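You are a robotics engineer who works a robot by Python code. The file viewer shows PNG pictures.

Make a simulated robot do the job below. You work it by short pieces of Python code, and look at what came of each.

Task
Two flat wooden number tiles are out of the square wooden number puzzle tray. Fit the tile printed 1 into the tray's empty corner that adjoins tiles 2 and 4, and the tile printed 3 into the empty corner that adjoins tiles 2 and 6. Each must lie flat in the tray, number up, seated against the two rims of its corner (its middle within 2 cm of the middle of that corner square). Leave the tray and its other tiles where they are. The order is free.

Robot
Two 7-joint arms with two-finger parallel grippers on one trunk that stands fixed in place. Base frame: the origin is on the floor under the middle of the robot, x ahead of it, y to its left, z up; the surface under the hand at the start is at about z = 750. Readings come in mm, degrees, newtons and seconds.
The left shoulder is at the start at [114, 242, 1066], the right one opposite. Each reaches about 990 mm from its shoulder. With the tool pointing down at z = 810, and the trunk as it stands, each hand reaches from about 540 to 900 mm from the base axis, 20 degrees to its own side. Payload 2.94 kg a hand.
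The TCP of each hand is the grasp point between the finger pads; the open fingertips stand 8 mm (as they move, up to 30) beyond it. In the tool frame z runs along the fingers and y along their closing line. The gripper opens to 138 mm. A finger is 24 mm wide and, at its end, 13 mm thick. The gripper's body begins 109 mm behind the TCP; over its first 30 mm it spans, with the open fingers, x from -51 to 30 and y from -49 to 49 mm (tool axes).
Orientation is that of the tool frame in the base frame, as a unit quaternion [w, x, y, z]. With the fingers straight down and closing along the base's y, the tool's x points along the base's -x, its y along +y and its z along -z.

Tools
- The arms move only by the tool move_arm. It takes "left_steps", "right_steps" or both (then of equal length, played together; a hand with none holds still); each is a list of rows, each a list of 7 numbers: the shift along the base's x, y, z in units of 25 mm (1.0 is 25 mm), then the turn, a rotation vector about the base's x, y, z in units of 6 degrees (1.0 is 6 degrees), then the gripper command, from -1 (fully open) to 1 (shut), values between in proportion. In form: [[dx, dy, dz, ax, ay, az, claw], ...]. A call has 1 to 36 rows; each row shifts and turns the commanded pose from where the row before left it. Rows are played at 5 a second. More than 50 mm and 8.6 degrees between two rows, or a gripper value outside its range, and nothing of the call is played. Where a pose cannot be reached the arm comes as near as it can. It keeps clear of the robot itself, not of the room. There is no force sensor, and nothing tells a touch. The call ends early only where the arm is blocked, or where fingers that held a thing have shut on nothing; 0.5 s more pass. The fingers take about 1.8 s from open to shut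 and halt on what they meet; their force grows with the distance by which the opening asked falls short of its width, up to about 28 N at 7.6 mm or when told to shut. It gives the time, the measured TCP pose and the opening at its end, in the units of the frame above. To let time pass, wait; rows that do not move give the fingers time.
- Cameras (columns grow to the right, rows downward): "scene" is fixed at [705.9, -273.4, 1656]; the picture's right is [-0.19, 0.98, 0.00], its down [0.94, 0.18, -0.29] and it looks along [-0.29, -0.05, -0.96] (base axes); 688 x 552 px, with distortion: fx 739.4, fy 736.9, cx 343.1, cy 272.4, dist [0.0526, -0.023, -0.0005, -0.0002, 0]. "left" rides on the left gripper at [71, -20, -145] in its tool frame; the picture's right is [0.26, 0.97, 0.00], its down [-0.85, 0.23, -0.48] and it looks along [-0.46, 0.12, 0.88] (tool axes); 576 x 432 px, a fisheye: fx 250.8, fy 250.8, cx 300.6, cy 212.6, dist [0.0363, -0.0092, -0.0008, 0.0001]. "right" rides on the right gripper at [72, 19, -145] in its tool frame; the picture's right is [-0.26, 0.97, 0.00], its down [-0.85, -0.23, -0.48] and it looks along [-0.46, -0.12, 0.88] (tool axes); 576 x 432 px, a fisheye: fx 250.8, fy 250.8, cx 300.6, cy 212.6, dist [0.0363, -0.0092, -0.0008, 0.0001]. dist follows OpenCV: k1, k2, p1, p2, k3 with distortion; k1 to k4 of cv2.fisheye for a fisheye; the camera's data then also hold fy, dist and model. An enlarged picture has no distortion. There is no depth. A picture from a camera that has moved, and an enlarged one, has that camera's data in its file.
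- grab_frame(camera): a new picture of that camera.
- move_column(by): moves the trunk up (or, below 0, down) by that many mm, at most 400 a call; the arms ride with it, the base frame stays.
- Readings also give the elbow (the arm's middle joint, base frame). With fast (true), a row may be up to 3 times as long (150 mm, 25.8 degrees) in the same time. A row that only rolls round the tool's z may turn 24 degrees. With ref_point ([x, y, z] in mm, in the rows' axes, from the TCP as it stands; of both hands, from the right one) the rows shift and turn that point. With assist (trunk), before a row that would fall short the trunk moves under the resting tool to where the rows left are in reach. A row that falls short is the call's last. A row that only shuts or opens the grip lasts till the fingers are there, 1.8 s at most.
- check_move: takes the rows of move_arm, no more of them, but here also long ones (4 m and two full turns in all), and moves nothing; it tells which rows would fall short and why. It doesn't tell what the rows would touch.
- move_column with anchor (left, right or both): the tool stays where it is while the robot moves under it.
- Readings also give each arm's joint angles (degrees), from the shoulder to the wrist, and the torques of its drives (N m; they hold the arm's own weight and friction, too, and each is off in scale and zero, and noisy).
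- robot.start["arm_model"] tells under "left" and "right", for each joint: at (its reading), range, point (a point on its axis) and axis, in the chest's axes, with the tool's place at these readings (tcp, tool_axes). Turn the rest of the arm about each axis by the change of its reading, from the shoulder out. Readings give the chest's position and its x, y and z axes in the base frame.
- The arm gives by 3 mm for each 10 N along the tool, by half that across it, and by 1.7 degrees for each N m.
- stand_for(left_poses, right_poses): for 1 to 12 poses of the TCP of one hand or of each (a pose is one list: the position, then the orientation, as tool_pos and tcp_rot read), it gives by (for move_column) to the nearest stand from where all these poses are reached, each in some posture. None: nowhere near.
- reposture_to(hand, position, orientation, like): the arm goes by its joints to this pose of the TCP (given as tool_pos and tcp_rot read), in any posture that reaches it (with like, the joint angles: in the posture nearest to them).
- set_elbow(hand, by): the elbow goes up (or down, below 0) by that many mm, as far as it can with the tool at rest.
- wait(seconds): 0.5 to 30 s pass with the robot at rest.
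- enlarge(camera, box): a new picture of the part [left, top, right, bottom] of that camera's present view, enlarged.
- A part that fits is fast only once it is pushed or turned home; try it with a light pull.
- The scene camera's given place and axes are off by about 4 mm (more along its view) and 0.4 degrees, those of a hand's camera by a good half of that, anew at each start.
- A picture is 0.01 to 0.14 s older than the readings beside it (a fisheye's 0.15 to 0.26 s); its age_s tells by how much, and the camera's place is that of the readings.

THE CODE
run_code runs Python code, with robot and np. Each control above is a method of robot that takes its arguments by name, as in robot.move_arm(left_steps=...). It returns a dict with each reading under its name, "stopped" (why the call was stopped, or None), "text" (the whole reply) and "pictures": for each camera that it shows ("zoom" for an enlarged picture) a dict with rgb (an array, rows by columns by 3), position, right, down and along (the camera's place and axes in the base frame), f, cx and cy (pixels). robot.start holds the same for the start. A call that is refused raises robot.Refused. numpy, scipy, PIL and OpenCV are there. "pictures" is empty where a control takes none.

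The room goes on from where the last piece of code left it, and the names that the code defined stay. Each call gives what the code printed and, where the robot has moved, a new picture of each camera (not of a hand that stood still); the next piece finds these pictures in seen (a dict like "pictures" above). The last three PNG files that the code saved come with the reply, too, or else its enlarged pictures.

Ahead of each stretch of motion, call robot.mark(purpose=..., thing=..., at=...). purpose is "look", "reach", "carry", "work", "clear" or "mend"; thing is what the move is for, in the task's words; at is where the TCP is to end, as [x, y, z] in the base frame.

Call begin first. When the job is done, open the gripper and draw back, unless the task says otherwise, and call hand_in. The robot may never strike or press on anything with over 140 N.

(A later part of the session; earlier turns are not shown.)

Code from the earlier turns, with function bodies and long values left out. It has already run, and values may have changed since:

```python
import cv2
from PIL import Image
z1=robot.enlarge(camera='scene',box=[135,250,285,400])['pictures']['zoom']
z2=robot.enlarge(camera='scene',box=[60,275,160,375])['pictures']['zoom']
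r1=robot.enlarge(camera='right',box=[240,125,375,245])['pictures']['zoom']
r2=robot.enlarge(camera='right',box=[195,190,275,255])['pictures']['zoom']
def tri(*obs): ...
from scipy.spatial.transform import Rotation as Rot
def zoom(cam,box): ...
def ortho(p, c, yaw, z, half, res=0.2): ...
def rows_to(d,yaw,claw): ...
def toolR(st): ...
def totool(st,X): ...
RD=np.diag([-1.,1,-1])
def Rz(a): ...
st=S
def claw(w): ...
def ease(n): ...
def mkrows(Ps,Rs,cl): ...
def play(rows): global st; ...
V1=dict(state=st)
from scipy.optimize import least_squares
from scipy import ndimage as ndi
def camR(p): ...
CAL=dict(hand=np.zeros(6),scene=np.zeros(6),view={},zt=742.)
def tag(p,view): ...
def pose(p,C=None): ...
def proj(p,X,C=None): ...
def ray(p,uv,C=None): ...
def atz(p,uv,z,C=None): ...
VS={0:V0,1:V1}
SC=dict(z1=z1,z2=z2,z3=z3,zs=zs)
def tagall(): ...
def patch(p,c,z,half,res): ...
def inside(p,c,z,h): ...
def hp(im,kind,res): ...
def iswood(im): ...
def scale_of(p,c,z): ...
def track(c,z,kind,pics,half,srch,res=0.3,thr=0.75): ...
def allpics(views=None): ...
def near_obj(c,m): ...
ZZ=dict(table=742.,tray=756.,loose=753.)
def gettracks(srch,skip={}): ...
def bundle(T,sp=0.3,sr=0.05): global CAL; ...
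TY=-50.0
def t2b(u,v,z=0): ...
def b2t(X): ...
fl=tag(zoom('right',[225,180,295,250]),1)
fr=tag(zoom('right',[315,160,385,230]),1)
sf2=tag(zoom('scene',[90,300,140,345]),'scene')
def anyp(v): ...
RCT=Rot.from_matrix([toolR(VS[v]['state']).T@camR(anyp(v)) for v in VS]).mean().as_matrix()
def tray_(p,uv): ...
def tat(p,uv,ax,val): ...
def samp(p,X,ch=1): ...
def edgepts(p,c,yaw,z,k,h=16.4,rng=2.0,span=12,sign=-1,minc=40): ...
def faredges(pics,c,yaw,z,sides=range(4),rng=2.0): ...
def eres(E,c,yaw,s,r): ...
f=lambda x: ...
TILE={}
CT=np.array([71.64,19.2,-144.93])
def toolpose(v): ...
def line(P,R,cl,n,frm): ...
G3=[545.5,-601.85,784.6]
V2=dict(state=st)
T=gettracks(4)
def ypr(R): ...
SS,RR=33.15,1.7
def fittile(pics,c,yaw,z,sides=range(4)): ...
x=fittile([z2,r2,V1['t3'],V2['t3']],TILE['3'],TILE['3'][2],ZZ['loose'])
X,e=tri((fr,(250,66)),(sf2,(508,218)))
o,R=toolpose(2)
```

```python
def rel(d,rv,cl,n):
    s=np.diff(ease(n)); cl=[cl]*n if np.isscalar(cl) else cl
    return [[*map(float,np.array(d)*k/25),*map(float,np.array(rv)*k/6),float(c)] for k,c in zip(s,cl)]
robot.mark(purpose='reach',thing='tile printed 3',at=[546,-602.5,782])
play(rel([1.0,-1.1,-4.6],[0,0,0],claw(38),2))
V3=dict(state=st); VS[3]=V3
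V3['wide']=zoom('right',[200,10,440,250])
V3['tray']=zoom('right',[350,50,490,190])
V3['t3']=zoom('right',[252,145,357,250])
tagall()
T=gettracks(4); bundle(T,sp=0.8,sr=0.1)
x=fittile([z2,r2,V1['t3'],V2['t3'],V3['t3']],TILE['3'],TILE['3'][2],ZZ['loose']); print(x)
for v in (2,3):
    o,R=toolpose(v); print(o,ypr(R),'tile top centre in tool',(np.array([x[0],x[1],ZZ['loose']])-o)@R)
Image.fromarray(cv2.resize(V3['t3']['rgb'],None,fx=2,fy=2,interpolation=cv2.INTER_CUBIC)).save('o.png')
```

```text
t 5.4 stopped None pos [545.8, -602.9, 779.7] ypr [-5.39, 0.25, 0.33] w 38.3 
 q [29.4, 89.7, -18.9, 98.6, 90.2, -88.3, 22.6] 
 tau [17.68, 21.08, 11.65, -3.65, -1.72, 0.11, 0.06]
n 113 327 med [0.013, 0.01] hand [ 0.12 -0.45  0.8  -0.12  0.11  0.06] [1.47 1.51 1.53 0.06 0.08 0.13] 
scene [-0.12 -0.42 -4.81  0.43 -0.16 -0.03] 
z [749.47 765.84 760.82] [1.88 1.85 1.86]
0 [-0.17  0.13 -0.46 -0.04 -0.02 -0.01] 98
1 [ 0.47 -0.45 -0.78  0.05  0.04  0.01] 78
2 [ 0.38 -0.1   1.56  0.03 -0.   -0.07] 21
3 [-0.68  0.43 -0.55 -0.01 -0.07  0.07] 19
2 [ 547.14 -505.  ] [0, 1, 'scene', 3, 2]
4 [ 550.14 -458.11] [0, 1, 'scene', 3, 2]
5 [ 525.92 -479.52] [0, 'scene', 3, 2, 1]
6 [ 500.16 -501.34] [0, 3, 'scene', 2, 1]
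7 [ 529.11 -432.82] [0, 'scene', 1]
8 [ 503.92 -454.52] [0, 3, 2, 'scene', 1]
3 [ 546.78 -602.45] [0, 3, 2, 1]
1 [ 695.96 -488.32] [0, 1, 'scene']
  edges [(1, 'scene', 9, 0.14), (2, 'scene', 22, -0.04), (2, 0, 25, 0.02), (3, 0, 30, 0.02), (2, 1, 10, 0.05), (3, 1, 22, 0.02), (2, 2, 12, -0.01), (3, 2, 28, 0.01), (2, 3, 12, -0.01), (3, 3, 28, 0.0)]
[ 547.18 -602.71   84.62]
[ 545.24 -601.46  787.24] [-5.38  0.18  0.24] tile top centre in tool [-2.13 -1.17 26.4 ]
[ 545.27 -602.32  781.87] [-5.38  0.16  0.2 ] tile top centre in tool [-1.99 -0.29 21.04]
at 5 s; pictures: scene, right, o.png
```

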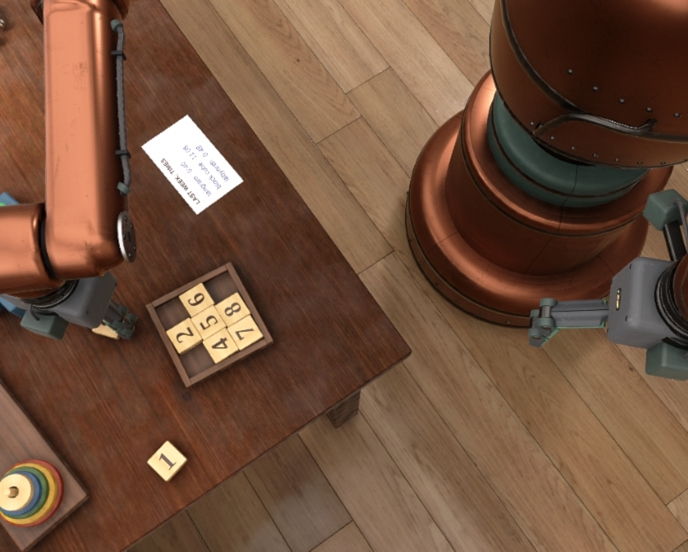

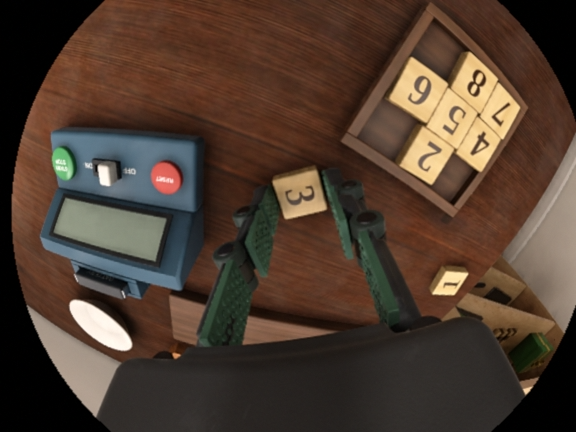

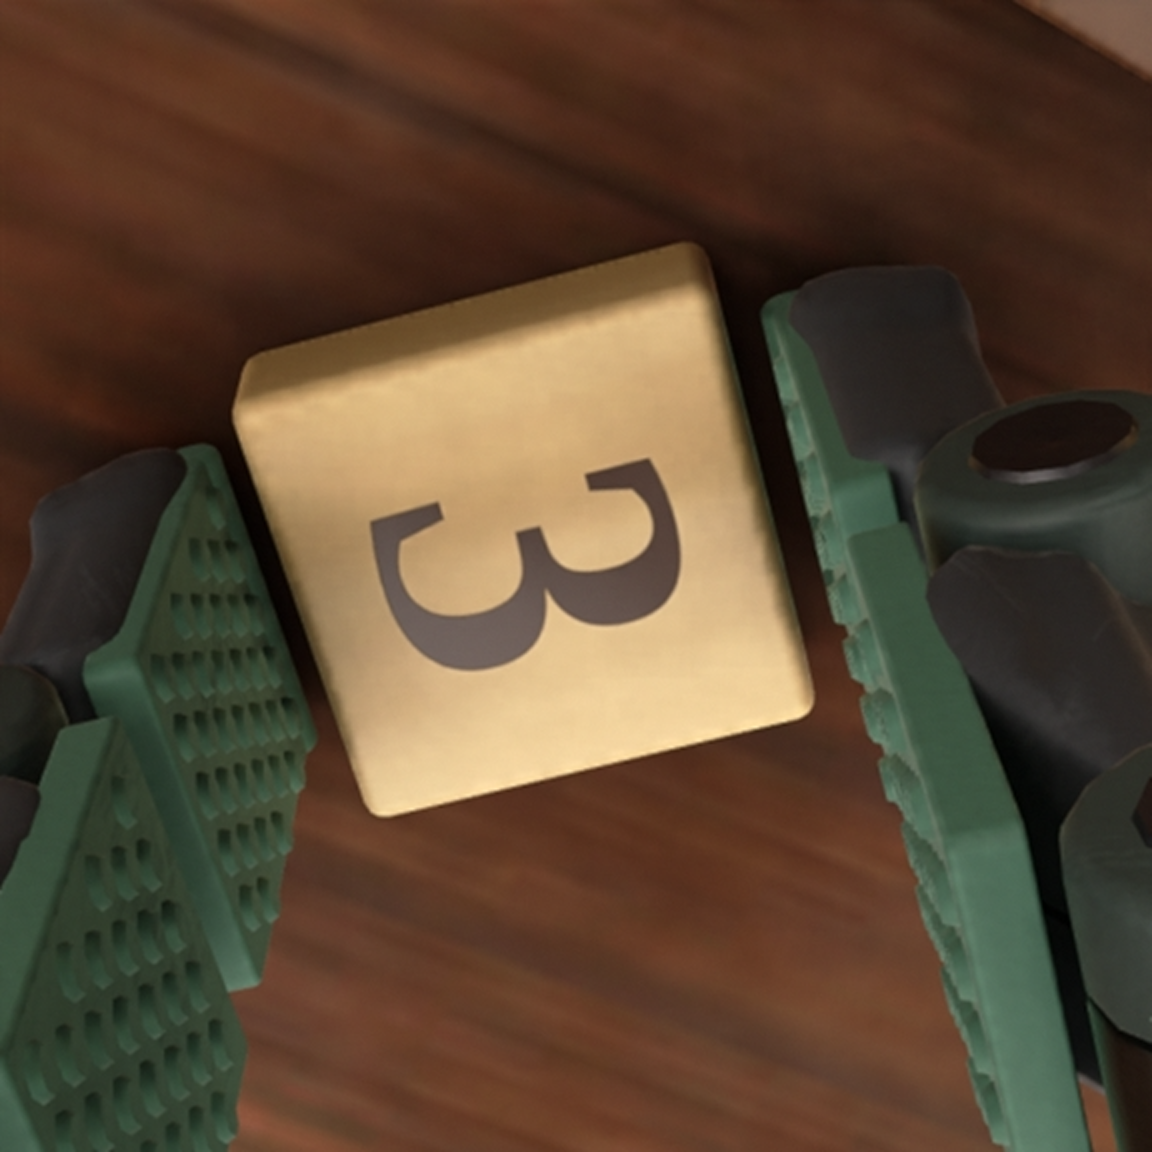

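```python
for (p,uv),uv2 in zip([(fl,(330,57)),(fl,(412,277)),(fr,(108,94))],[(215,442),(318,744),(759,305)]):
    a=tat(p,uv,2,25.3); print(a,tat(V3['t3'],np.array(uv2)/2-0.25,0,a[0]))
robot.mark(purpose='reach',thing='tile printed 3',at=[546,-602.5,781])
play(rel([0,0,0],[0,0,0],claw(28),1))
g3=tag(zoom('right',[252,145,357,250]),3)
Image.fromarray(cv2.resize(g3['rgb'],None,fx=2,fy=2,interpolation=cv2.INTER_CUBIC)).save('o.png')
```

```text
[ 10.87 -24.31  25.3 ] [ 10.87 -19.29  26.08]
[-12.99 -24.18  25.3 ] [-12.99 -19.26  25.04]
[11.01 23.94 25.3 ] [11.01 18.93 25.17]
t 6.2 stopped None pos [545.5, -602.9, 779.4] ypr [-5.39, 0.25, 0.33] w 33.3 
 q [29.3, 89.7, -18.8, 98.6, 90.2, -88.3, 22.6] 
 tau [17.73, 21.01, 11.69, -3.68, -1.52, 0.09, 0.1]
at 6 s; pictures: scene, right, o.png
```

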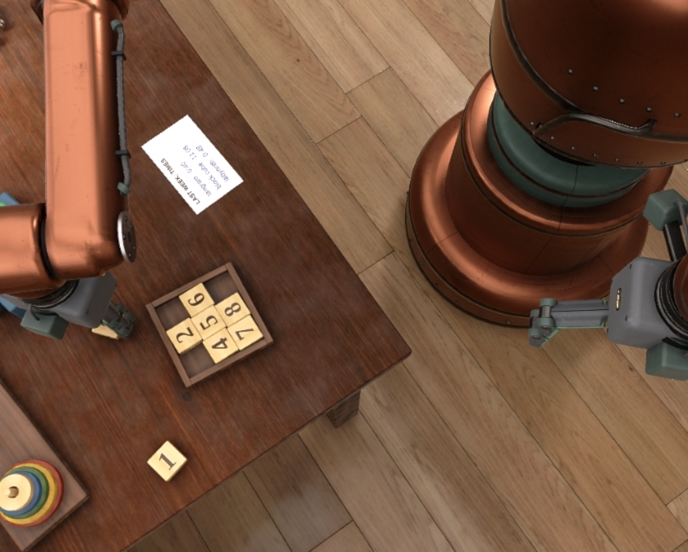

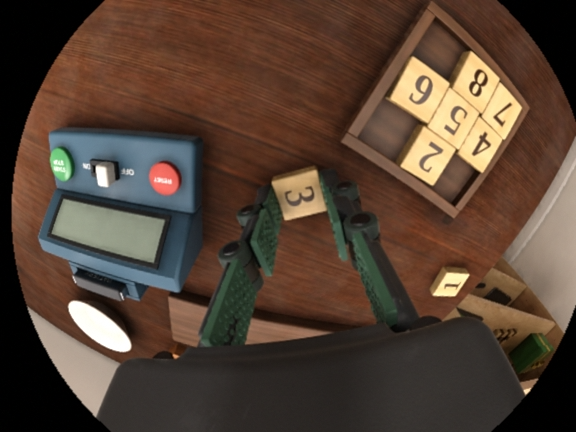

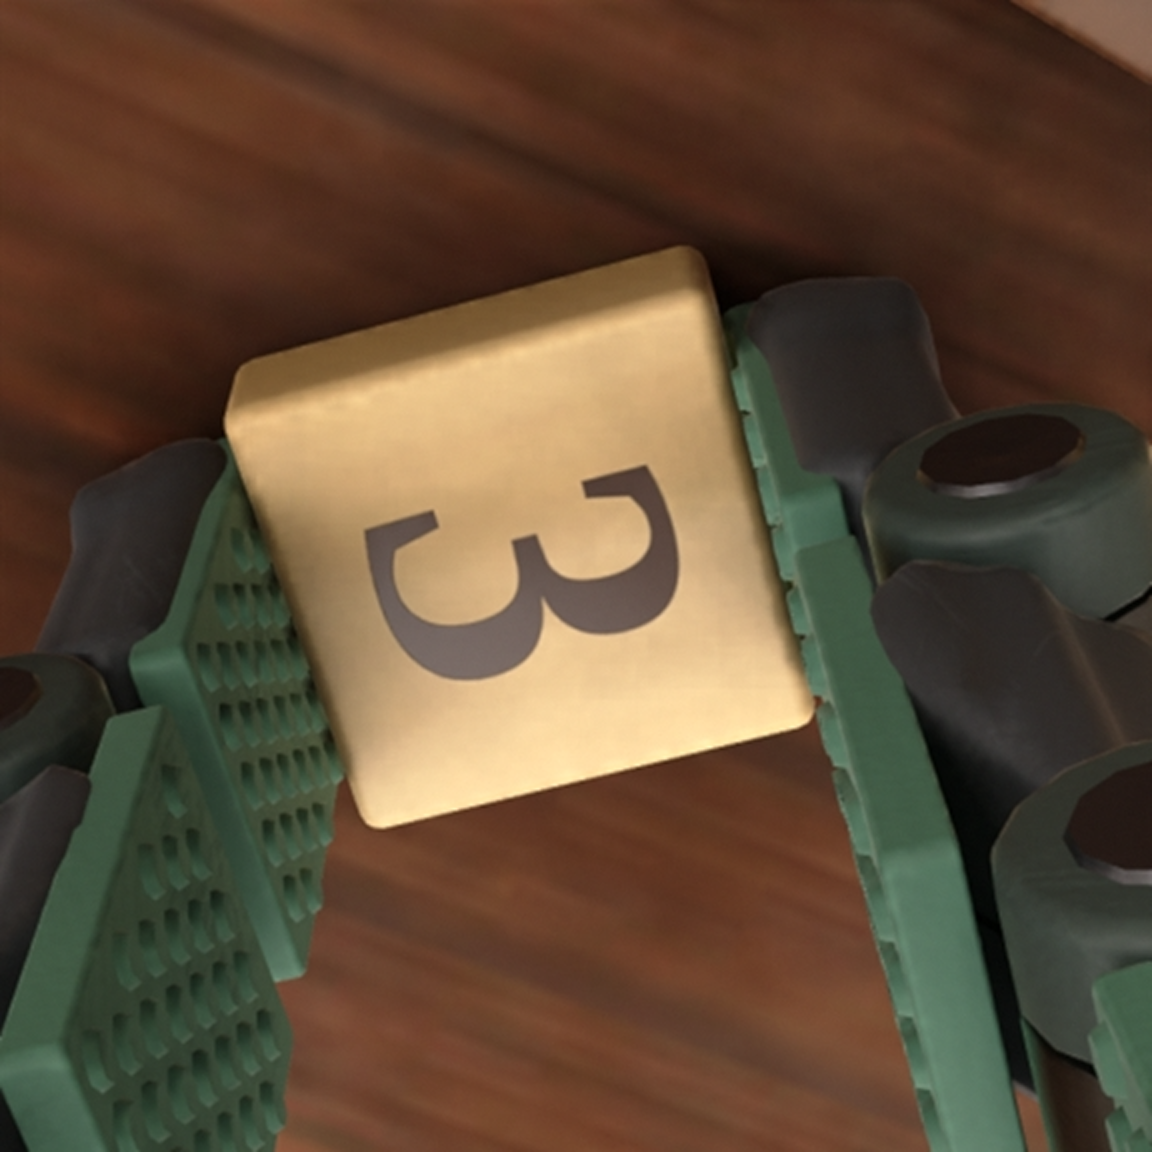

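```python
from scipy.spatial import ConvexHull
SS,RR,TH=33.3,1.7,11.35
def digit_model(p,x,z):
    # digit outline in tile frame (x = digit up), origin at top centre
    g=np.arange(-13,13,0.05); L=np.stack([*np.meshgrid(g,g),np.zeros((len(g),)*2)],-1)
    v=ndi.gaussian_filter(samp(p,L@Rz(x[2]).T+[x[0],x[1],z]),1.5)
    lo=ndi.minimum_filter(v,25);hi=ndi.maximum_filter(v,25); th=(np.percentile(v,3)+np.percentile(v,60))/2
    m=np.where(hi-lo>40,v<(lo+hi)/2,v<th).astype(np.uint8)
    c=max(cv2.findContours(m,cv2.RETR_EXTERNAL,cv2.CHAIN_APPROX_NONE)[0],key=len)[:,0].astype(float)
    c=ndi.gaussian_filter1d(c,2,axis=0,mode='wrap')*0.05-13
    t=np.roll(c,-4,0)-np.roll(c,4,0); t/=np.linalg.norm(t,axis=1,keepdims=True)
    ok=(np.roll(t,8,0)*np.roll(t,-8,0)).sum(1)>0.9
    c=c[ok][::8];t=t[ok][::8]
    return np.c_[c,np.zeros(len(c))],np.c_[t,np.zeros(len(c))]
def sil_pts(o_t):
    # silhouette points of the rounded box's horizontal edges as seen from o_t (tile frame)
    P=[];Tn=[];K=[]
    for k in range(4):
        n=Rz(90*k)[:,0];t=Rz(90*k)[:,1]; on=o_t@n
        zc=-RR if on<SS/2 else -TH+RR
        c=np.array([SS/2-RR,zc]); d=np.array([on,o_t[2]])-c; D=np.linalg.norm(d); a=np.arctan2(d[1],d[0])-np.arccos(RR/D)
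        q=c+RR*np.array([np.cos(a),np.sin(a)])
        for s_ in np.linspace(-14,14,21): P.append(n*q[0]+t*s_+[0,0,q[1]]);Tn.append(t);K.append(k)
    return np.array(P),np.array(Tn),np.array(K)
def fit6(p,dm,c,R,sides=range(4),rngs=(10,5,3),draw=None,tiltsd=3.):
    ps=p if isinstance(p,list) else [p]
    c=np.array(c,float); Rin=R.copy()
    for rng in rngs:
        D=[]
        for p in ps:
            G=ndi.gaussian_filter(p['rgb'][...,0].astype(float)*.5+p['rgb'][...,1]*.5,0.8)
            o,_=pose(p); P,Tn,K=sil_pts((o-c)@R); m=np.isin(K,list(sides))
            K=np.r_[K[m],np.full(len(dm[0]),4)];P=np.r_[P[m],dm[0]];Tn=np.r_[Tn[m],dm[1]]
            uv=proj(p,P@R.T+c); tt=proj(p,(P+.1*Tn)@R.T+c)-uv; tt/=np.linalg.norm(tt,axis=1,keepdims=True); nn=tt[:,::-1]*[1,-1]
            ds=np.arange(-rng,rng+.01,.1); Q=uv[:,None]+ds[None,:,None]*nn[:,None]
            v=ndi.map_coordinates(G,[Q[...,1],Q[...,0]],order=1,mode='nearest'); g=abs(ndi.gaussian_filter1d(v,6,axis=1,order=1,mode='nearest'))*10
            i=g.argmax(1); ok=(i>4)&(i<len(ds)-5)&(g.max(1)>4); tgt=uv+ds[i][:,None]*nn
            D.append((p,P[ok],tgt[ok],nn[ok],K[ok]))
        def f(x,raw=False):
            R2=Rot.from_rotvec(np.radians(x[3:])).as_matrix()@R
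            r=np.concatenate([((proj(p,P@R2.T+c+x[:3])-tgt)*nn).sum(1) for p,P,tgt,nn,K in D])
            if raw: return r
            return np.r_[r,np.degrees(Rot.from_matrix(R2@Rin.T).as_rotvec())[:2]/tiltsd*.4]
        s=least_squares(f,np.zeros(6),loss='cauchy',f_scale=max(.4,rng/6)); r=f(s.x,True)
        c=c+s.x[:3];R=Rot.from_rotvec(np.radians(s.x[3:])).as_matrix()@R
    K=np.concatenate([d[4] for d in D])
    print('  fit px',{int(k):(int((K==k).sum()),round(float(np.median(r[K==k])),2),round(float(np.median(abs(r[K==k]))),2)) for k in set(K)})
    if draw:
        p,P=D[0][:2]; im=cv2.resize(p['rgb'],None,fx=2,fy=2,interpolation=cv2.INTER_CUBIC)
        for u in proj(p,P@R.T+c): cv2.circle(im,tuple(np.round(u*2+.5).astype(int).tolist()),1,(0,255,255),-1)
        Image.fromarray(im).save(draw)
    return c,R
eul=lambda R: Rot.from_matrix(R).as_euler('ZYX',degrees=True)
x=fittile([z2,r2,V1['t3'],V2['t3'],V3['t3']],TILE['3'],TILE['3'][2],ZZ['loose']); print(x)
DM={'3':digit_model(V3['t3'],x,ZZ['loose'])}
c,R=fit6(V3['t3'],DM['3'],[x[0],x[1],ZZ['loose']],Rz(x[2]),sides=[1,2,3]); print(c,eul(R))
print(g3['position']-V3['t3']['position'])
g3['position']=V3['t3']['position'];g3['R0']=V3['t3']['R0']
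c,R=fit6(g3,DM['3'],c,R,sides=[1,2,3],draw='o.png'); print(c,eul(R))
o,Rt=toolpose(3); IH=((c-o)@Rt,Rt.T@R); print(IH[0])
sg=tag(zoom('scene',[85,290,155,350]),'scene'); Image.fromarray(sg['rgb']).save('o2.png')
```

```text
edges [(1, 'scene', 9, 0.0), (2, 'scene', 22, -0.04), (2, 0, 25, 0.02), (3, 0, 30, 0.0), (2, 1, 10, 0.05), (3, 1, 22, 0.01), (2, 2, 12, -0.01), (3, 2, 28, 0.0), (2, 3, 12, -0.01), (3, 3, 28, -0.01)]
[ 547.12 -602.63   84.61]
  fit px {1: (21, -0.1, 0.1), 2: (21, 0.09, 0.1), 3: (21, -0.11, 0.11), 4: (197, -0.1, 0.1)}
[ 547.13 -602.63  760.81] [84.62  0.08 -0.11]
[-0.1  0.  -0.2]
  fit px {1: (21, -0.1, 0.1), 2: (21, -0.12, 0.14), 3: (21, -0.19, 0.19), 4: (197, -0.2, 0.2)}
[ 546.64 -602.72  763.11] [84.82  0.14 -0.11]
[-1.45 -0.34 18.75]
at 6 s; pictures: o.png, o2.png
```

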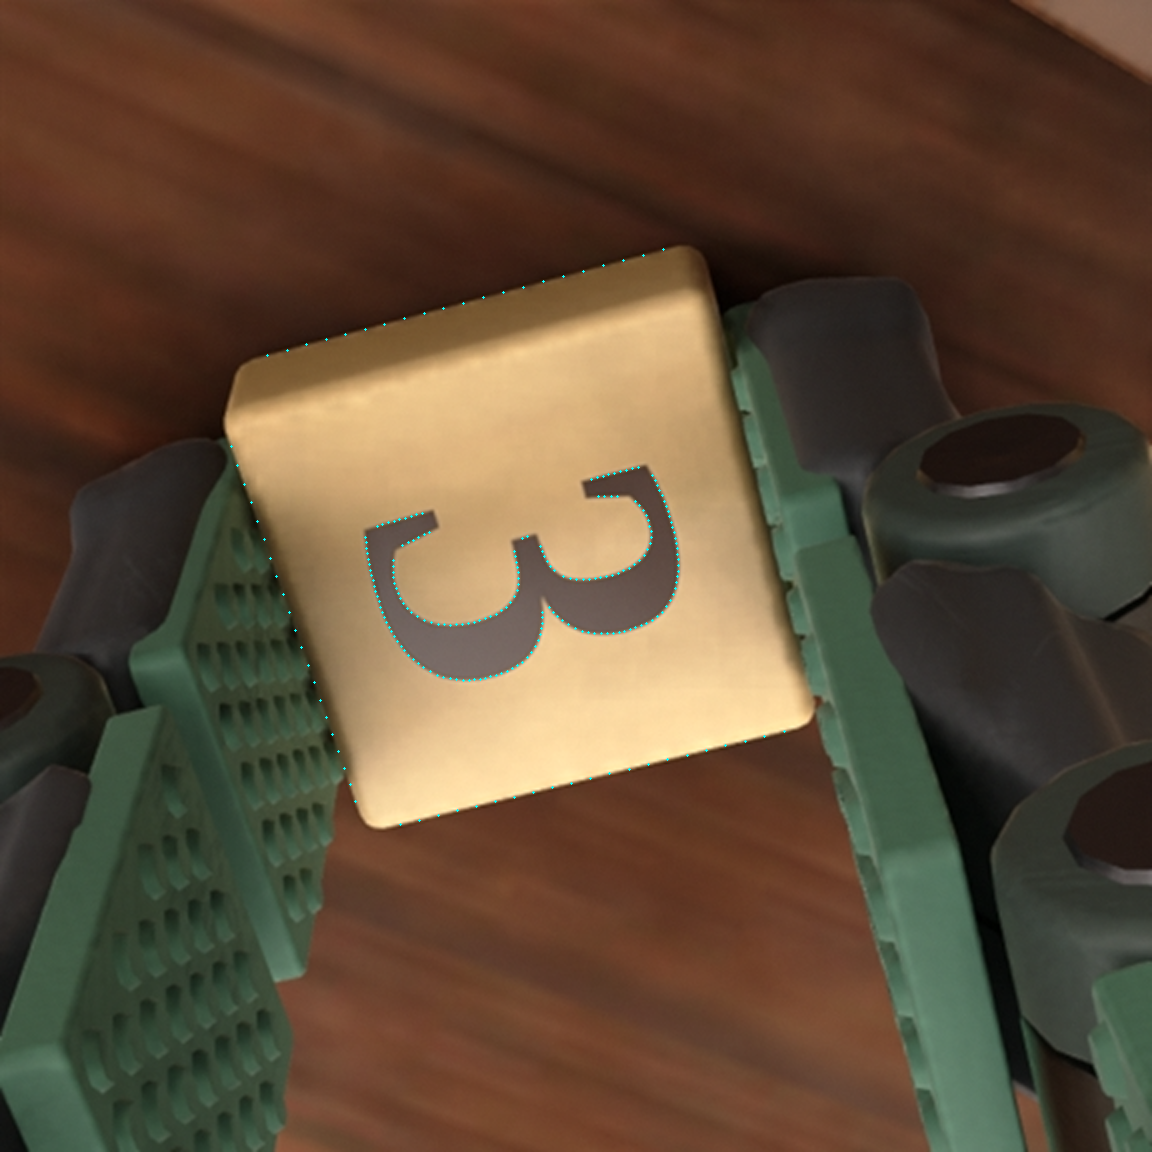

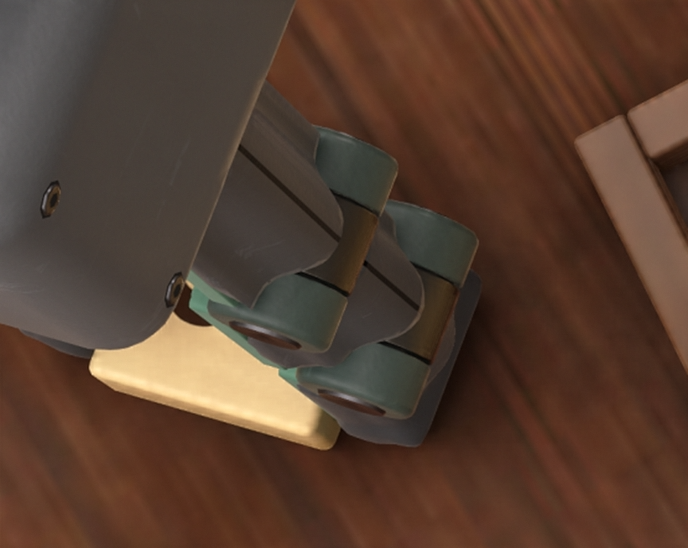

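```python
print('pivot',tat(V3['t3'],(1055/2,437/2),0,15),tat(g3,(1002/2,453/2),0,15))
# rim inner corners, kept as pixels of the first scene enlargement
cs=np.array([tri((z1,a),(r1,b))[0] for a,b in [((111,202),(53,357)),((416,43),(234,83)),((573,333),(514,284)),((258,502),(316,513))]])
print(cs,cs.mean(0))
TC=np.r_[cs.mean(0)[:2],0]; ZR=cs[:,2].mean()
def tool_for(c,R,IH):
    Rt=R@IH[1].T; return np.asarray(c)-Rt@IH[0],Rt
def trap(n,k=2):
    w=np.minimum(1,np.minimum(np.arange(1,n+1),np.arange(n,0,-1))/(k+1)); return np.r_[0,np.cumsum(w)/w.sum()]
def carry(frm,to,n,top,cl):
    p0,R0=frm;p1,R1=to; t=np.linspace(0,1,n+1); sm=lambda a:(lambda b:b*b*(3-2*b))(np.clip(a,0,1))
    h=sm((t-0.1)/0.8); z=p0[2]+(top-p0[2])*sm(t/0.3)+(p1[2]-top)*sm((t-0.65)/0.35)
    rv=Rot.from_matrix(R1@R0.T).as_rotvec(); s=trap(n)
    return mkrows([np.r_[(p0+(p1-p0)*a)[:2],b] for a,b in zip(h,z)],[Rot.from_rotvec(rv*k).as_matrix()@R0 for k in s],cl)
to=tool_for(t2b(36.5,36.5,ZZ['tray']+7+TH),Rz(TY+0.5),IH); print(to[0],ypr(to[1]))
rows=carry(toolpose(3),to,18,822,claw(28)); print(np.abs(rows).max(0))
chk=robot.check_move(right_steps=rows)['text']; print(chk)
if 'every row' in chk:
    robot.mark(purpose='carry',thing='tile printed 3',at=to[0].round(1).tolist())
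    play(rows)
```

```text
pivot [ 15.    32.17 -16.5 ] [ 15.    29.35 -16.86]
[[ 518.24 -563.25  760.95]
 [ 442.42 -473.25  761.17]
 [ 533.68 -396.84  761.28]
 [ 609.32 -487.    762.16]] [ 525.91 -480.09  761.39]
[ 522.6  -530.8   802.95] [-139.7     0.28    0.34]
[0.09 0.3  0.44 0.   0.   1.4  0.59]
every row is in reach
t 10.3 stopped None pos [523.0, -532.2, 802.1] ypr [-139.29, 0.15, -0.07] w 33.3 
 q [27.3, 95.3, -17.5, 112.9, 93.9, -85.6, 168.6] 
 tau [16.36, 19.42, 11.5, -4.43, -1.77, 0.18, 0.15]
at 10 s; pictures: scene, right
```

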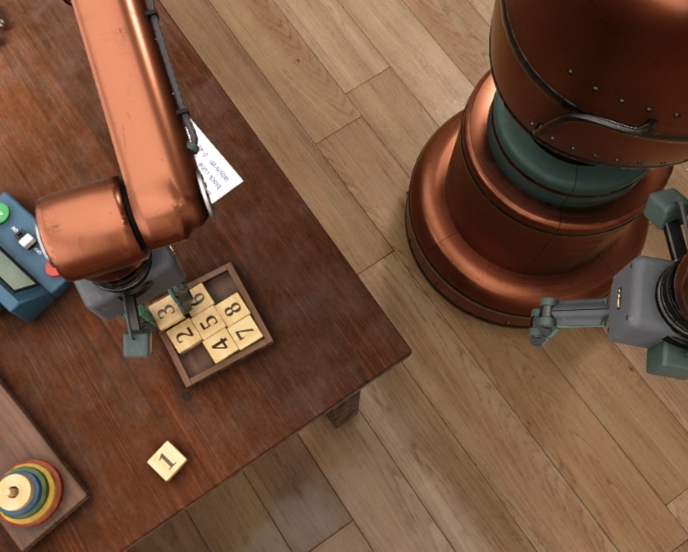

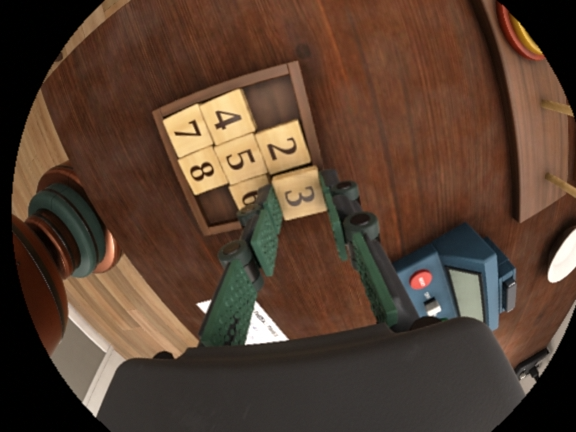

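```python
V4=dict(state=st); VS[4]=V4
V4['wide']=zoom('right',[220,20,460,230])
V4['tray']=zoom('right',[160,70,330,215])
V4['t3']=zoom('right',[245,125,357,237])
tagall()
s4=tag(zoom('scene',[125,270,225,360]),'scene')
T=gettracks(4,skip={'3':[4],'6':[4]}); bundle(T,sp=0.8,sr=0.1)
def trayframe():
    global TC,ZR,TY
    cs=np.array([tri((z1,a),(r1,b))[0] for a,b in [((111,202),(53,357)),((416,43),(234,83)),((573,333),(514,284)),((258,502),(316,513))]])
    TC=np.r_[cs.mean(0)[:2],0]; ZR=cs[:,2].mean(); print(TC,ZR)
trayframe()
o,Rt=toolpose(4); c0=o+Rt@IH[0];R0=Rt@IH[1]; print('pred',b2t(c0),eul(R0))
c,R=fit6(V4['t3'],DM['3'],c0,R0,sides=[2,3],draw='o.png'); print(b2t(c),eul(R))
c,R=fit6([s4,V4['t3']],DM['3'],c,R,sides=[3],draw='o2.png'); print(b2t(c),eul(R))
Image.fromarray(ortho(SC['stray'],TC,TY,ZR,65,0.1)).save('o3.png')
```

```text
n 113 348 med [0.014, 0.011] hand [-0.02 -1.66  0.23 -0.11  0.15  0.02] [0.51 0.89 1.38 0.05 0.08 0.13] 
scene [-0.21 -1.38 -3.78  0.43 -0.13  0.05] 
z [749.78 766.14 761.12] [1.84 1.81 1.82]
0 [ 0.03  0.19 -0.47 -0.05 -0.03 -0.16] 98
1 [ 0.33 -0.49 -0.65  0.03  0.04 -0.13] 78
2 [ 0.27 -0.13  1.69  0.03  0.02 -0.21] 21
3 [-0.79  0.4  -0.4  -0.01 -0.04 -0.07] 19
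4 [ 0.2   0.03 -0.42 -0.06  0.02  0.58] 21
2 [ 545.79 -504.67] [0, 1, 'scene', 3, 4, 2]
4 [ 548.87 -457.84] [0, 1, 'scene', 4, 3, 2]
5 [ 524.64 -479.17] [0, 'scene', 3, 2, 4, 1]
6 [ 498.88 -500.93] [0, 3, 'scene', 2, 1]
7 [ 527.93 -432.53] [0, 4, 'scene', 1]
8 [ 502.71 -454.15] [0, 3, 2, 4, 'scene', 1]
3 [ 545.28 -601.98] [0, 3, 2, 1]
1 [ 694.48 -488.23] [0, 1, 'scene']
[ 524.64 -479.73    0.  ] 761.6812986788254
pred [ 34.64  37.83 783.13] [-48.67   0.35  -0.27]
  fit px {2: (21, -0.67, 0.67), 3: (21, -0.16, 0.16), 4: (197, -0.25, 0.25)}
[ 32.91  38.3  783.99] [-48.39  -0.19   0.  ]
  fit px {3: (42, -0.04, 0.16), 4: (394, -0.1, 0.46)}
[ 32.25  38.41 785.33] [-48.    -1.02   0.66]
at 10 s; pictures: o.png, o2.png, o3.png
```

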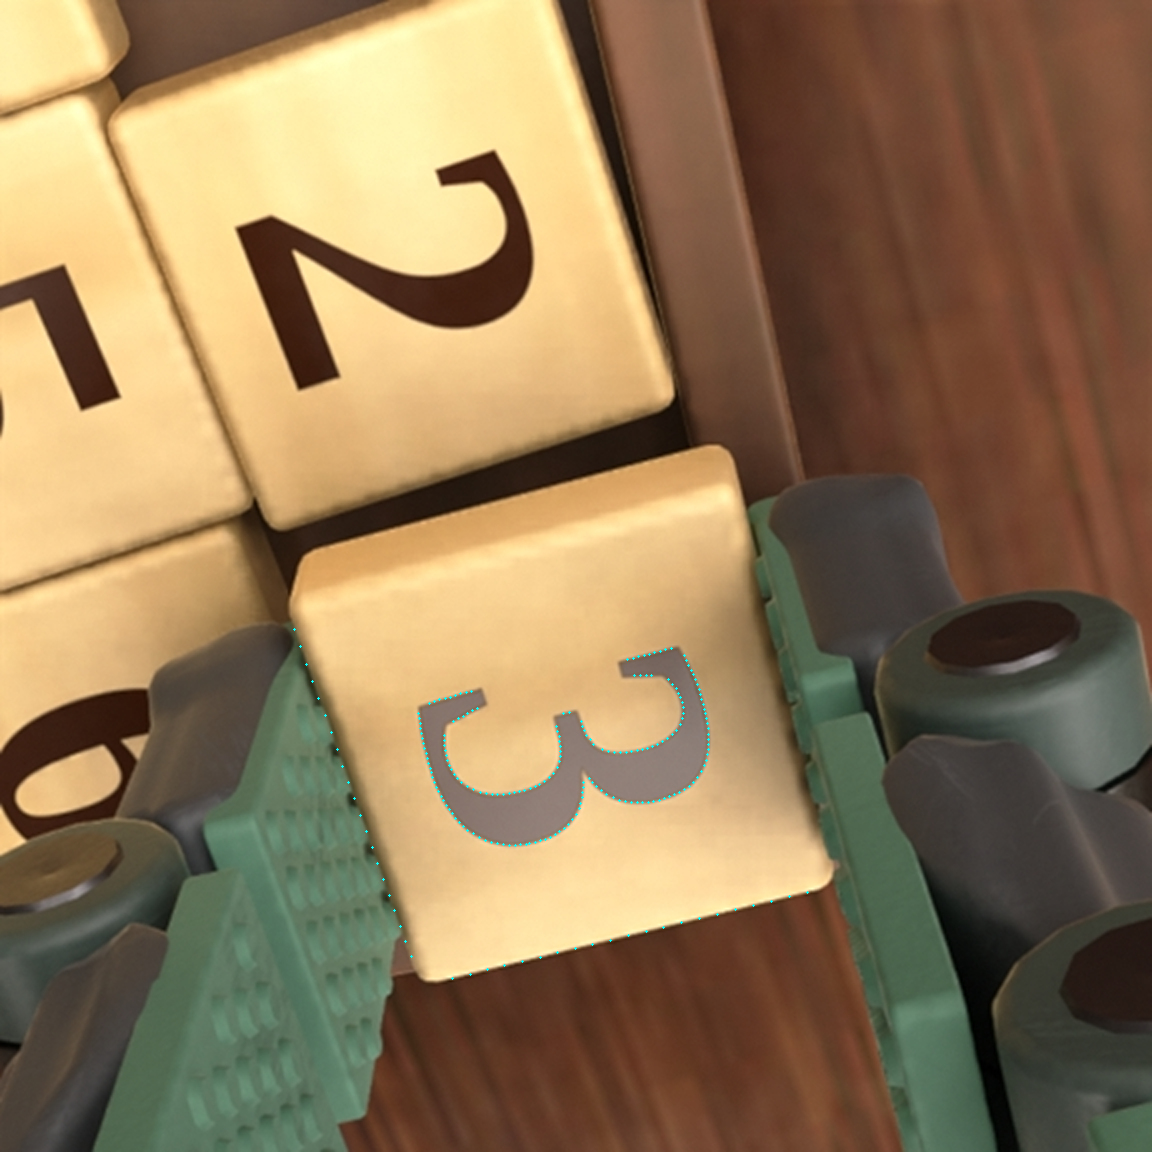

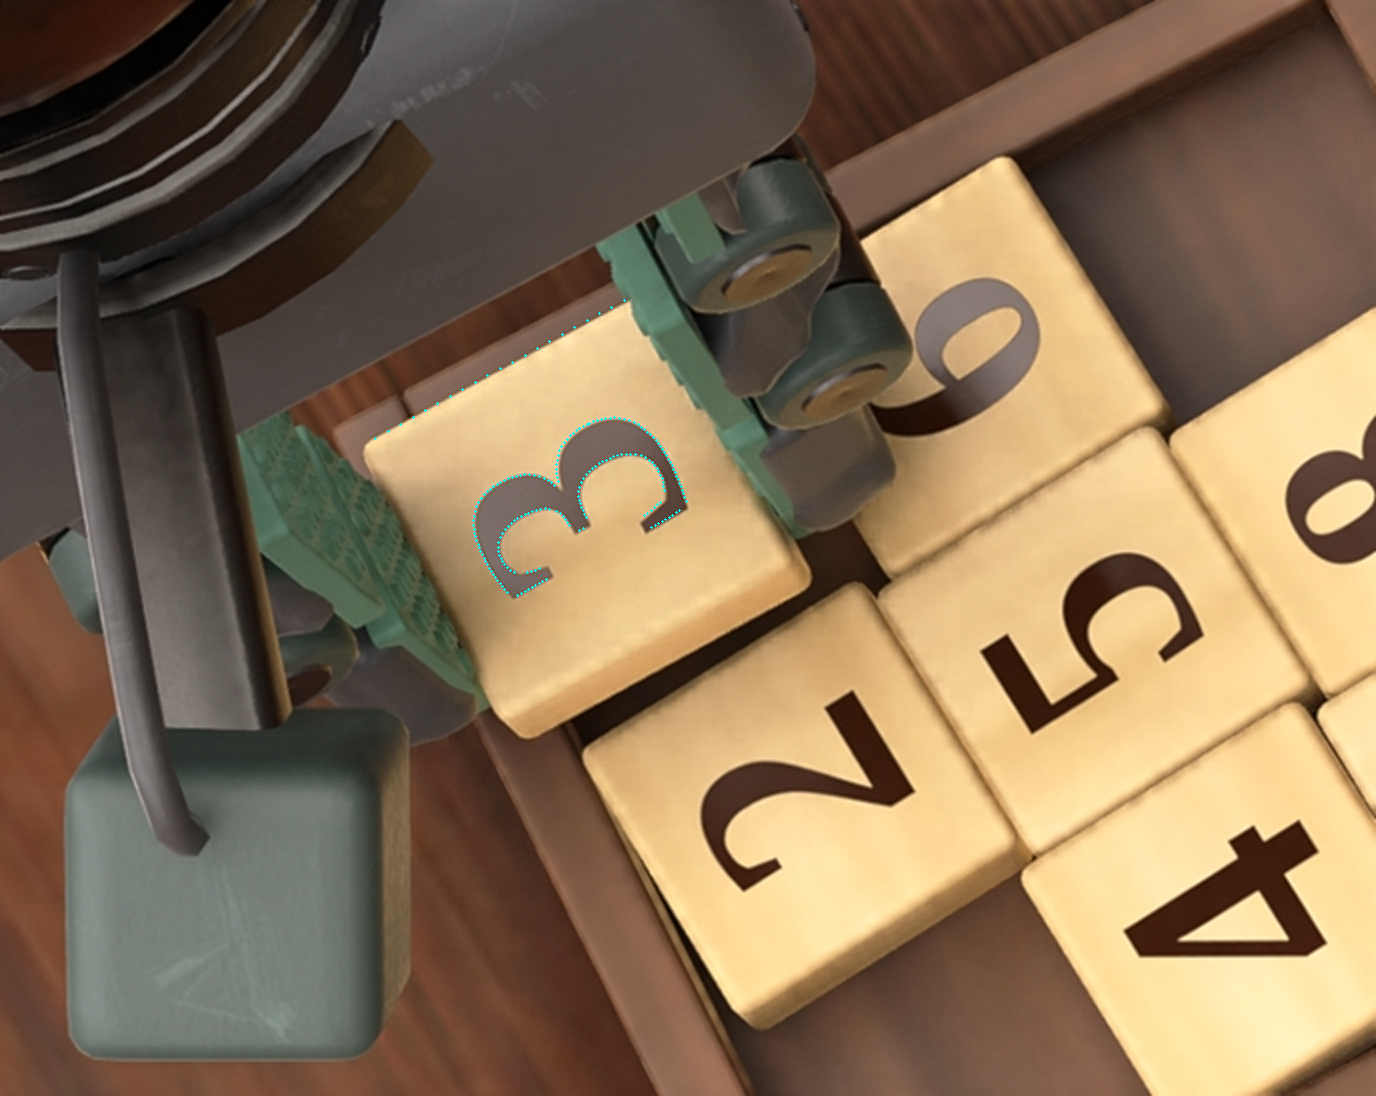

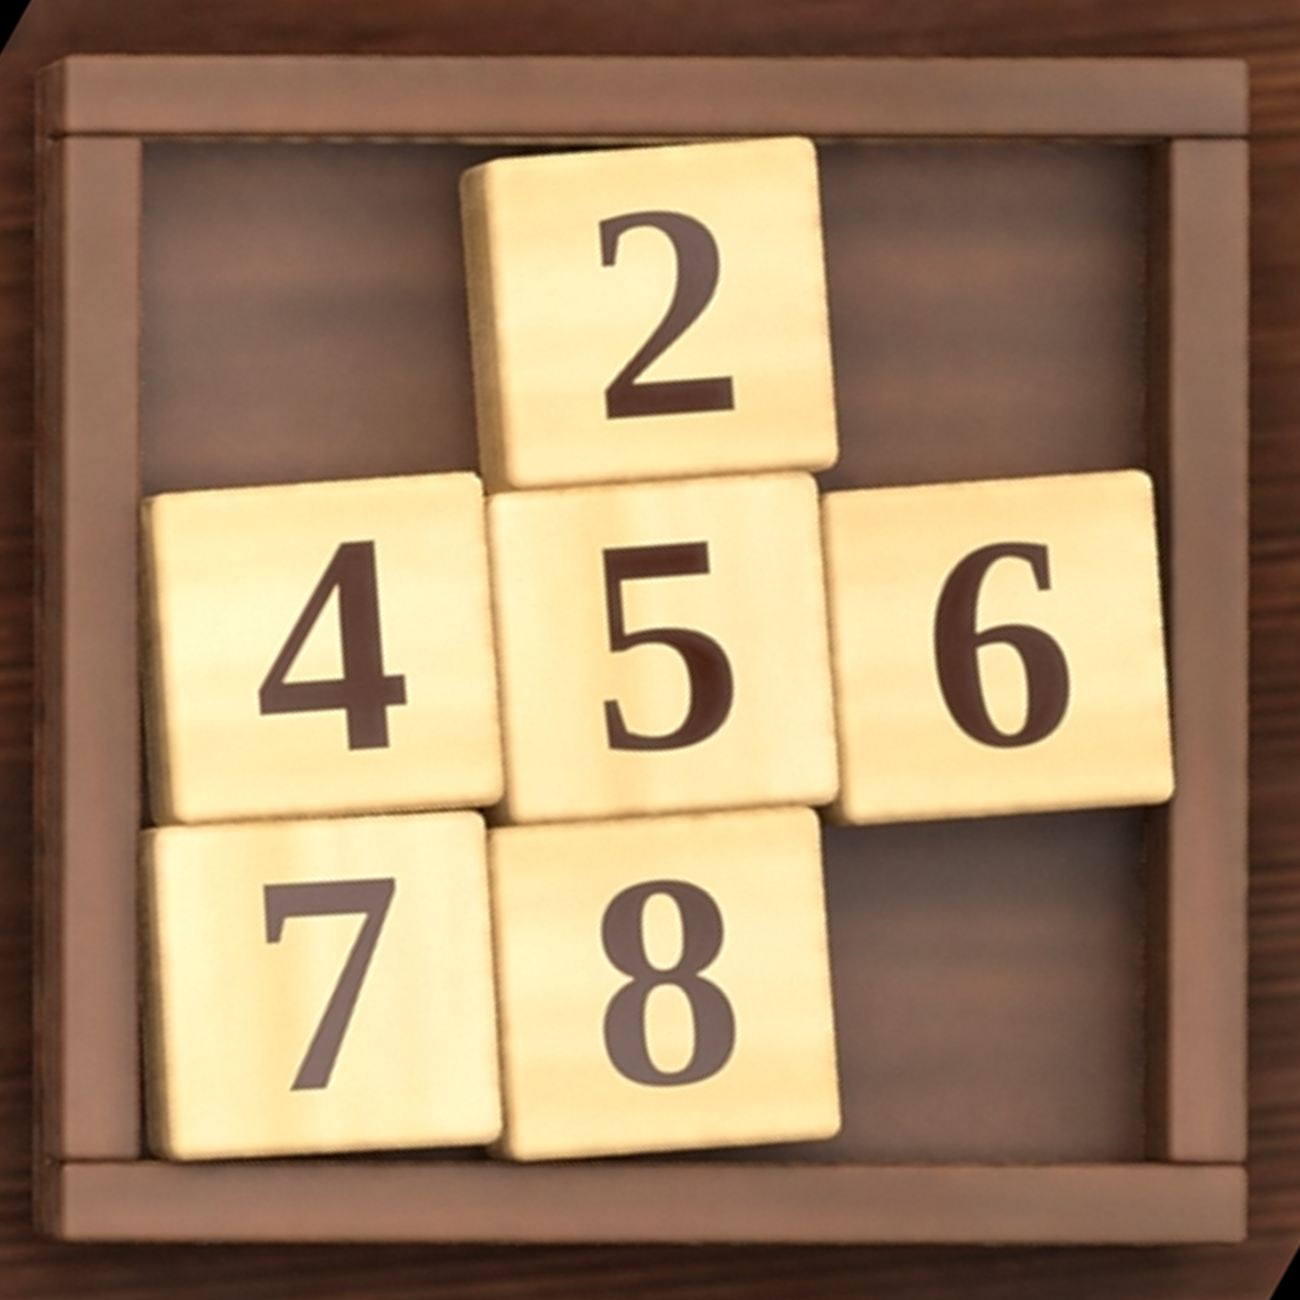

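```python
V4['w2']=zoom('right',[300,120,470,290]); V4['w3']=zoom('right',[220,200,400,340]); V4['w4']=zoom('right',[110,150,260,310]); V4['w5']=zoom('right',[290,30,430,160])
tagall()
T=gettracks(3,skip={'3':[4],'6':[4]}); bundle(T,sp=1.0,sr=0.4)
trayframe()
x=fittile([z2,r2,V1['t3'],V2['t3'],V3['t3']],x,x[2],ZZ['loose']); print(x)
DM={'3':digit_model(V3['t3'],x,ZZ['loose'])}
c,R=fit6(g3,DM['3'],[x[0]-.5,x[1]-.1,ZZ['loose']+2.3],Rz(x[2]),sides=[1,3]); print(c,eul(R))
o,Rt=toolpose(3); IH=((c-o)@Rt,Rt.T@R); print(IH[0])
o,Rt=toolpose(4); c0=o+Rt@IH[0];R0=Rt@IH[1]; print('pred',b2t(c0),eul(R0))
c,R=fit6(V4['t3'],DM['3'],c0,R0,sides=[1,3]); print(b2t(c),eul(R))
c,R=fit6([s4,V4['t3']],DM['3'],c,R,sides=[1,3],draw='o2.png'); print(b2t(c),eul(R))
```

```text
n 131 407 med [0.01, 0.01] hand [ 0.19 -1.38  0.27 -0.03  0.08  0.01] [0.66 0.97 1.4  0.13 0.13 0.15] 
scene [-0.38 -1.39 -3.45  0.42 -0.12  0.05] 
z [749.89 766.23 761.21] [1.96 1.93 1.94]
0 [ 0.07  0.14 -0.54 -0.01 -0.12 -0.14] 104
1 [ 0.32 -0.46 -0.66  0.07 -0.05 -0.12] 77
2 [ 0.24 -0.09  1.73  0.04 -0.09 -0.2 ] 21
3 [-0.83  0.44 -0.33 -0.01 -0.19 -0.06] 19
4 [ 0.26  0.   -0.55 -0.12 -0.02  0.68] 63
2 [ 545.83 -504.68] [0, 4, 1, 'scene', 3, 2]
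4 [ 548.9  -457.88] [0, 1, 'scene', 4, 3, 2]
5 [ 524.69 -479.2 ] [0, 'scene', 3, 2, 4, 1]
6 [ 498.94 -500.94] [0, 3, 'scene', 2, 1]
7 [ 527.96 -432.59] [0, 4, 'scene', 1]
8 [ 502.78 -454.2 ] [0, 3, 2, 4, 'scene', 1]
3 [ 545.32 -601.95] [0, 3, 2, 1]
1 [ 694.45 -488.27] [0, 1, 'scene']
[ 524.69 -479.76    0.  ] 761.7712733597427
  edges [(1, 'scene', 9, -0.05), (2, 'scene', 22, -0.04), (2, 0, 25, 0.03), (3, 0, 30, -0.01), (2, 1, 10, 0.04), (3, 1, 22, -0.0), (2, 2, 12, -0.01), (3, 2, 28, -0.02), (2, 3, 12, -0.0), (3, 3, 28, -0.01)]
[ 545.65 -602.1    84.52]
  fit px {1: (21, -0.09, 0.09), 3: (21, -0.19, 0.19), 4: (196, -0.2, 0.2)}
[ 545.26 -602.22  763.29] [84.52  0.56 -0.22]
[-0.15  0.03 18.8 ]
pred [ 33.33  38.18 782.95] [-48.74   0.71  -0.27]
  fit px {1: (21, -0.19, 0.19), 3: (21, -0.26, 0.26), 4: (196, -0.32, 0.32)}
[ 33.17  38.27 783.35] [-48.75   0.78  -0.32]
  fit px {1: (42, -1.26, 1.44), 3: (42, -0.13, 0.22), 4: (392, -0.12, 0.43)}
[ 32.35  38.44 785.03] [-48.29  -0.53   0.57]
at 10 s; pictures: o2.png
```

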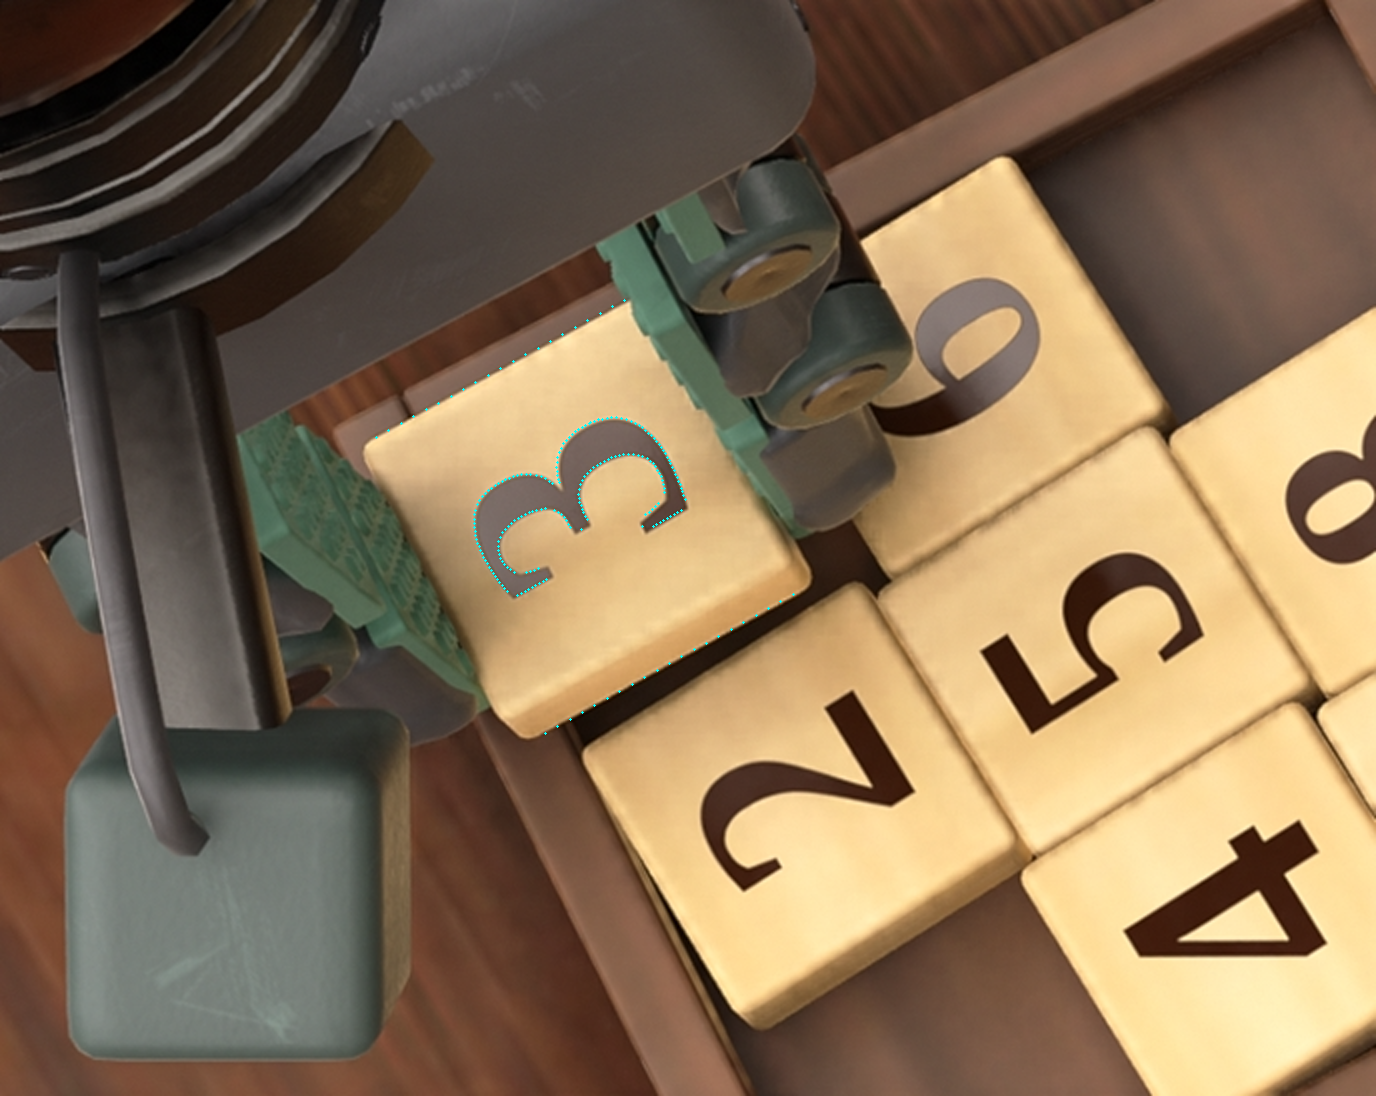

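```python
rr=robot.enlarge(camera='right',box=[245,125,357,237]); print(rr['text'][:600])
n3=tag(rr['pictures']['zoom'],4); s4b=tag(zoom('scene',[125,270,225,360]),'scene')
print(n3['position'],V4['t3']['position'],n3['right'].tolist(),V4['t3']['right'].tolist())
def shift(a,b,box):
    x0,y0,x1,y1=box; A=a['rgb'][y0:y1,x0:x1,1].astype(np.float32);B=b['rgb'][y0:y1,x0:x1,1].astype(np.float32)
    _,W=cv2.findTransformECC(A,B,np.eye(2,3,dtype=np.float32),cv2.MOTION_TRANSLATION); return W[:,2]
print(shift(V4['t3'],n3,(100,50,300,220)),shift(V4['t3'],n3,(190,300,370,440)),shift(s4,s4b,(220,195,350,310)))
for p in (s4,s4b):
    c,R=fit6(p,DM['3'],c0,R0,sides=[1,3],tiltsd=.1,draw='o2.png'); print(b2t(c),eul(R),b2t(atz(p,proj(p,c),c0[2])))
```

```text
4.88 times; it has an f, cx and cy of its own
[ 590.4 -498.5  947.3] [ 590.4 -498.5  947.3] [0.4292, -0.9032, -0.0009] [0.4292, -0.9032, -0.0009]
[-0. -0.] [ 0. -0.] [0.   0.01]
  fit px {1: (21, -0.08, 0.08), 3: (21, -0.18, 0.18), 4: (196, -0.09, 0.12)}
[ 32.89  38.55 782.96] [-49.32   0.66  -0.22] [ 32.9   38.55 782.95]
  fit px {1: (21, -0.08, 0.08), 3: (21, -0.18, 0.18), 4: (196, -0.1, 0.12)}
[ 32.88  38.55 782.99] [-49.32   0.66  -0.21] [ 32.9   38.55 782.95]
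at 10 s; pictures: o2.png
```

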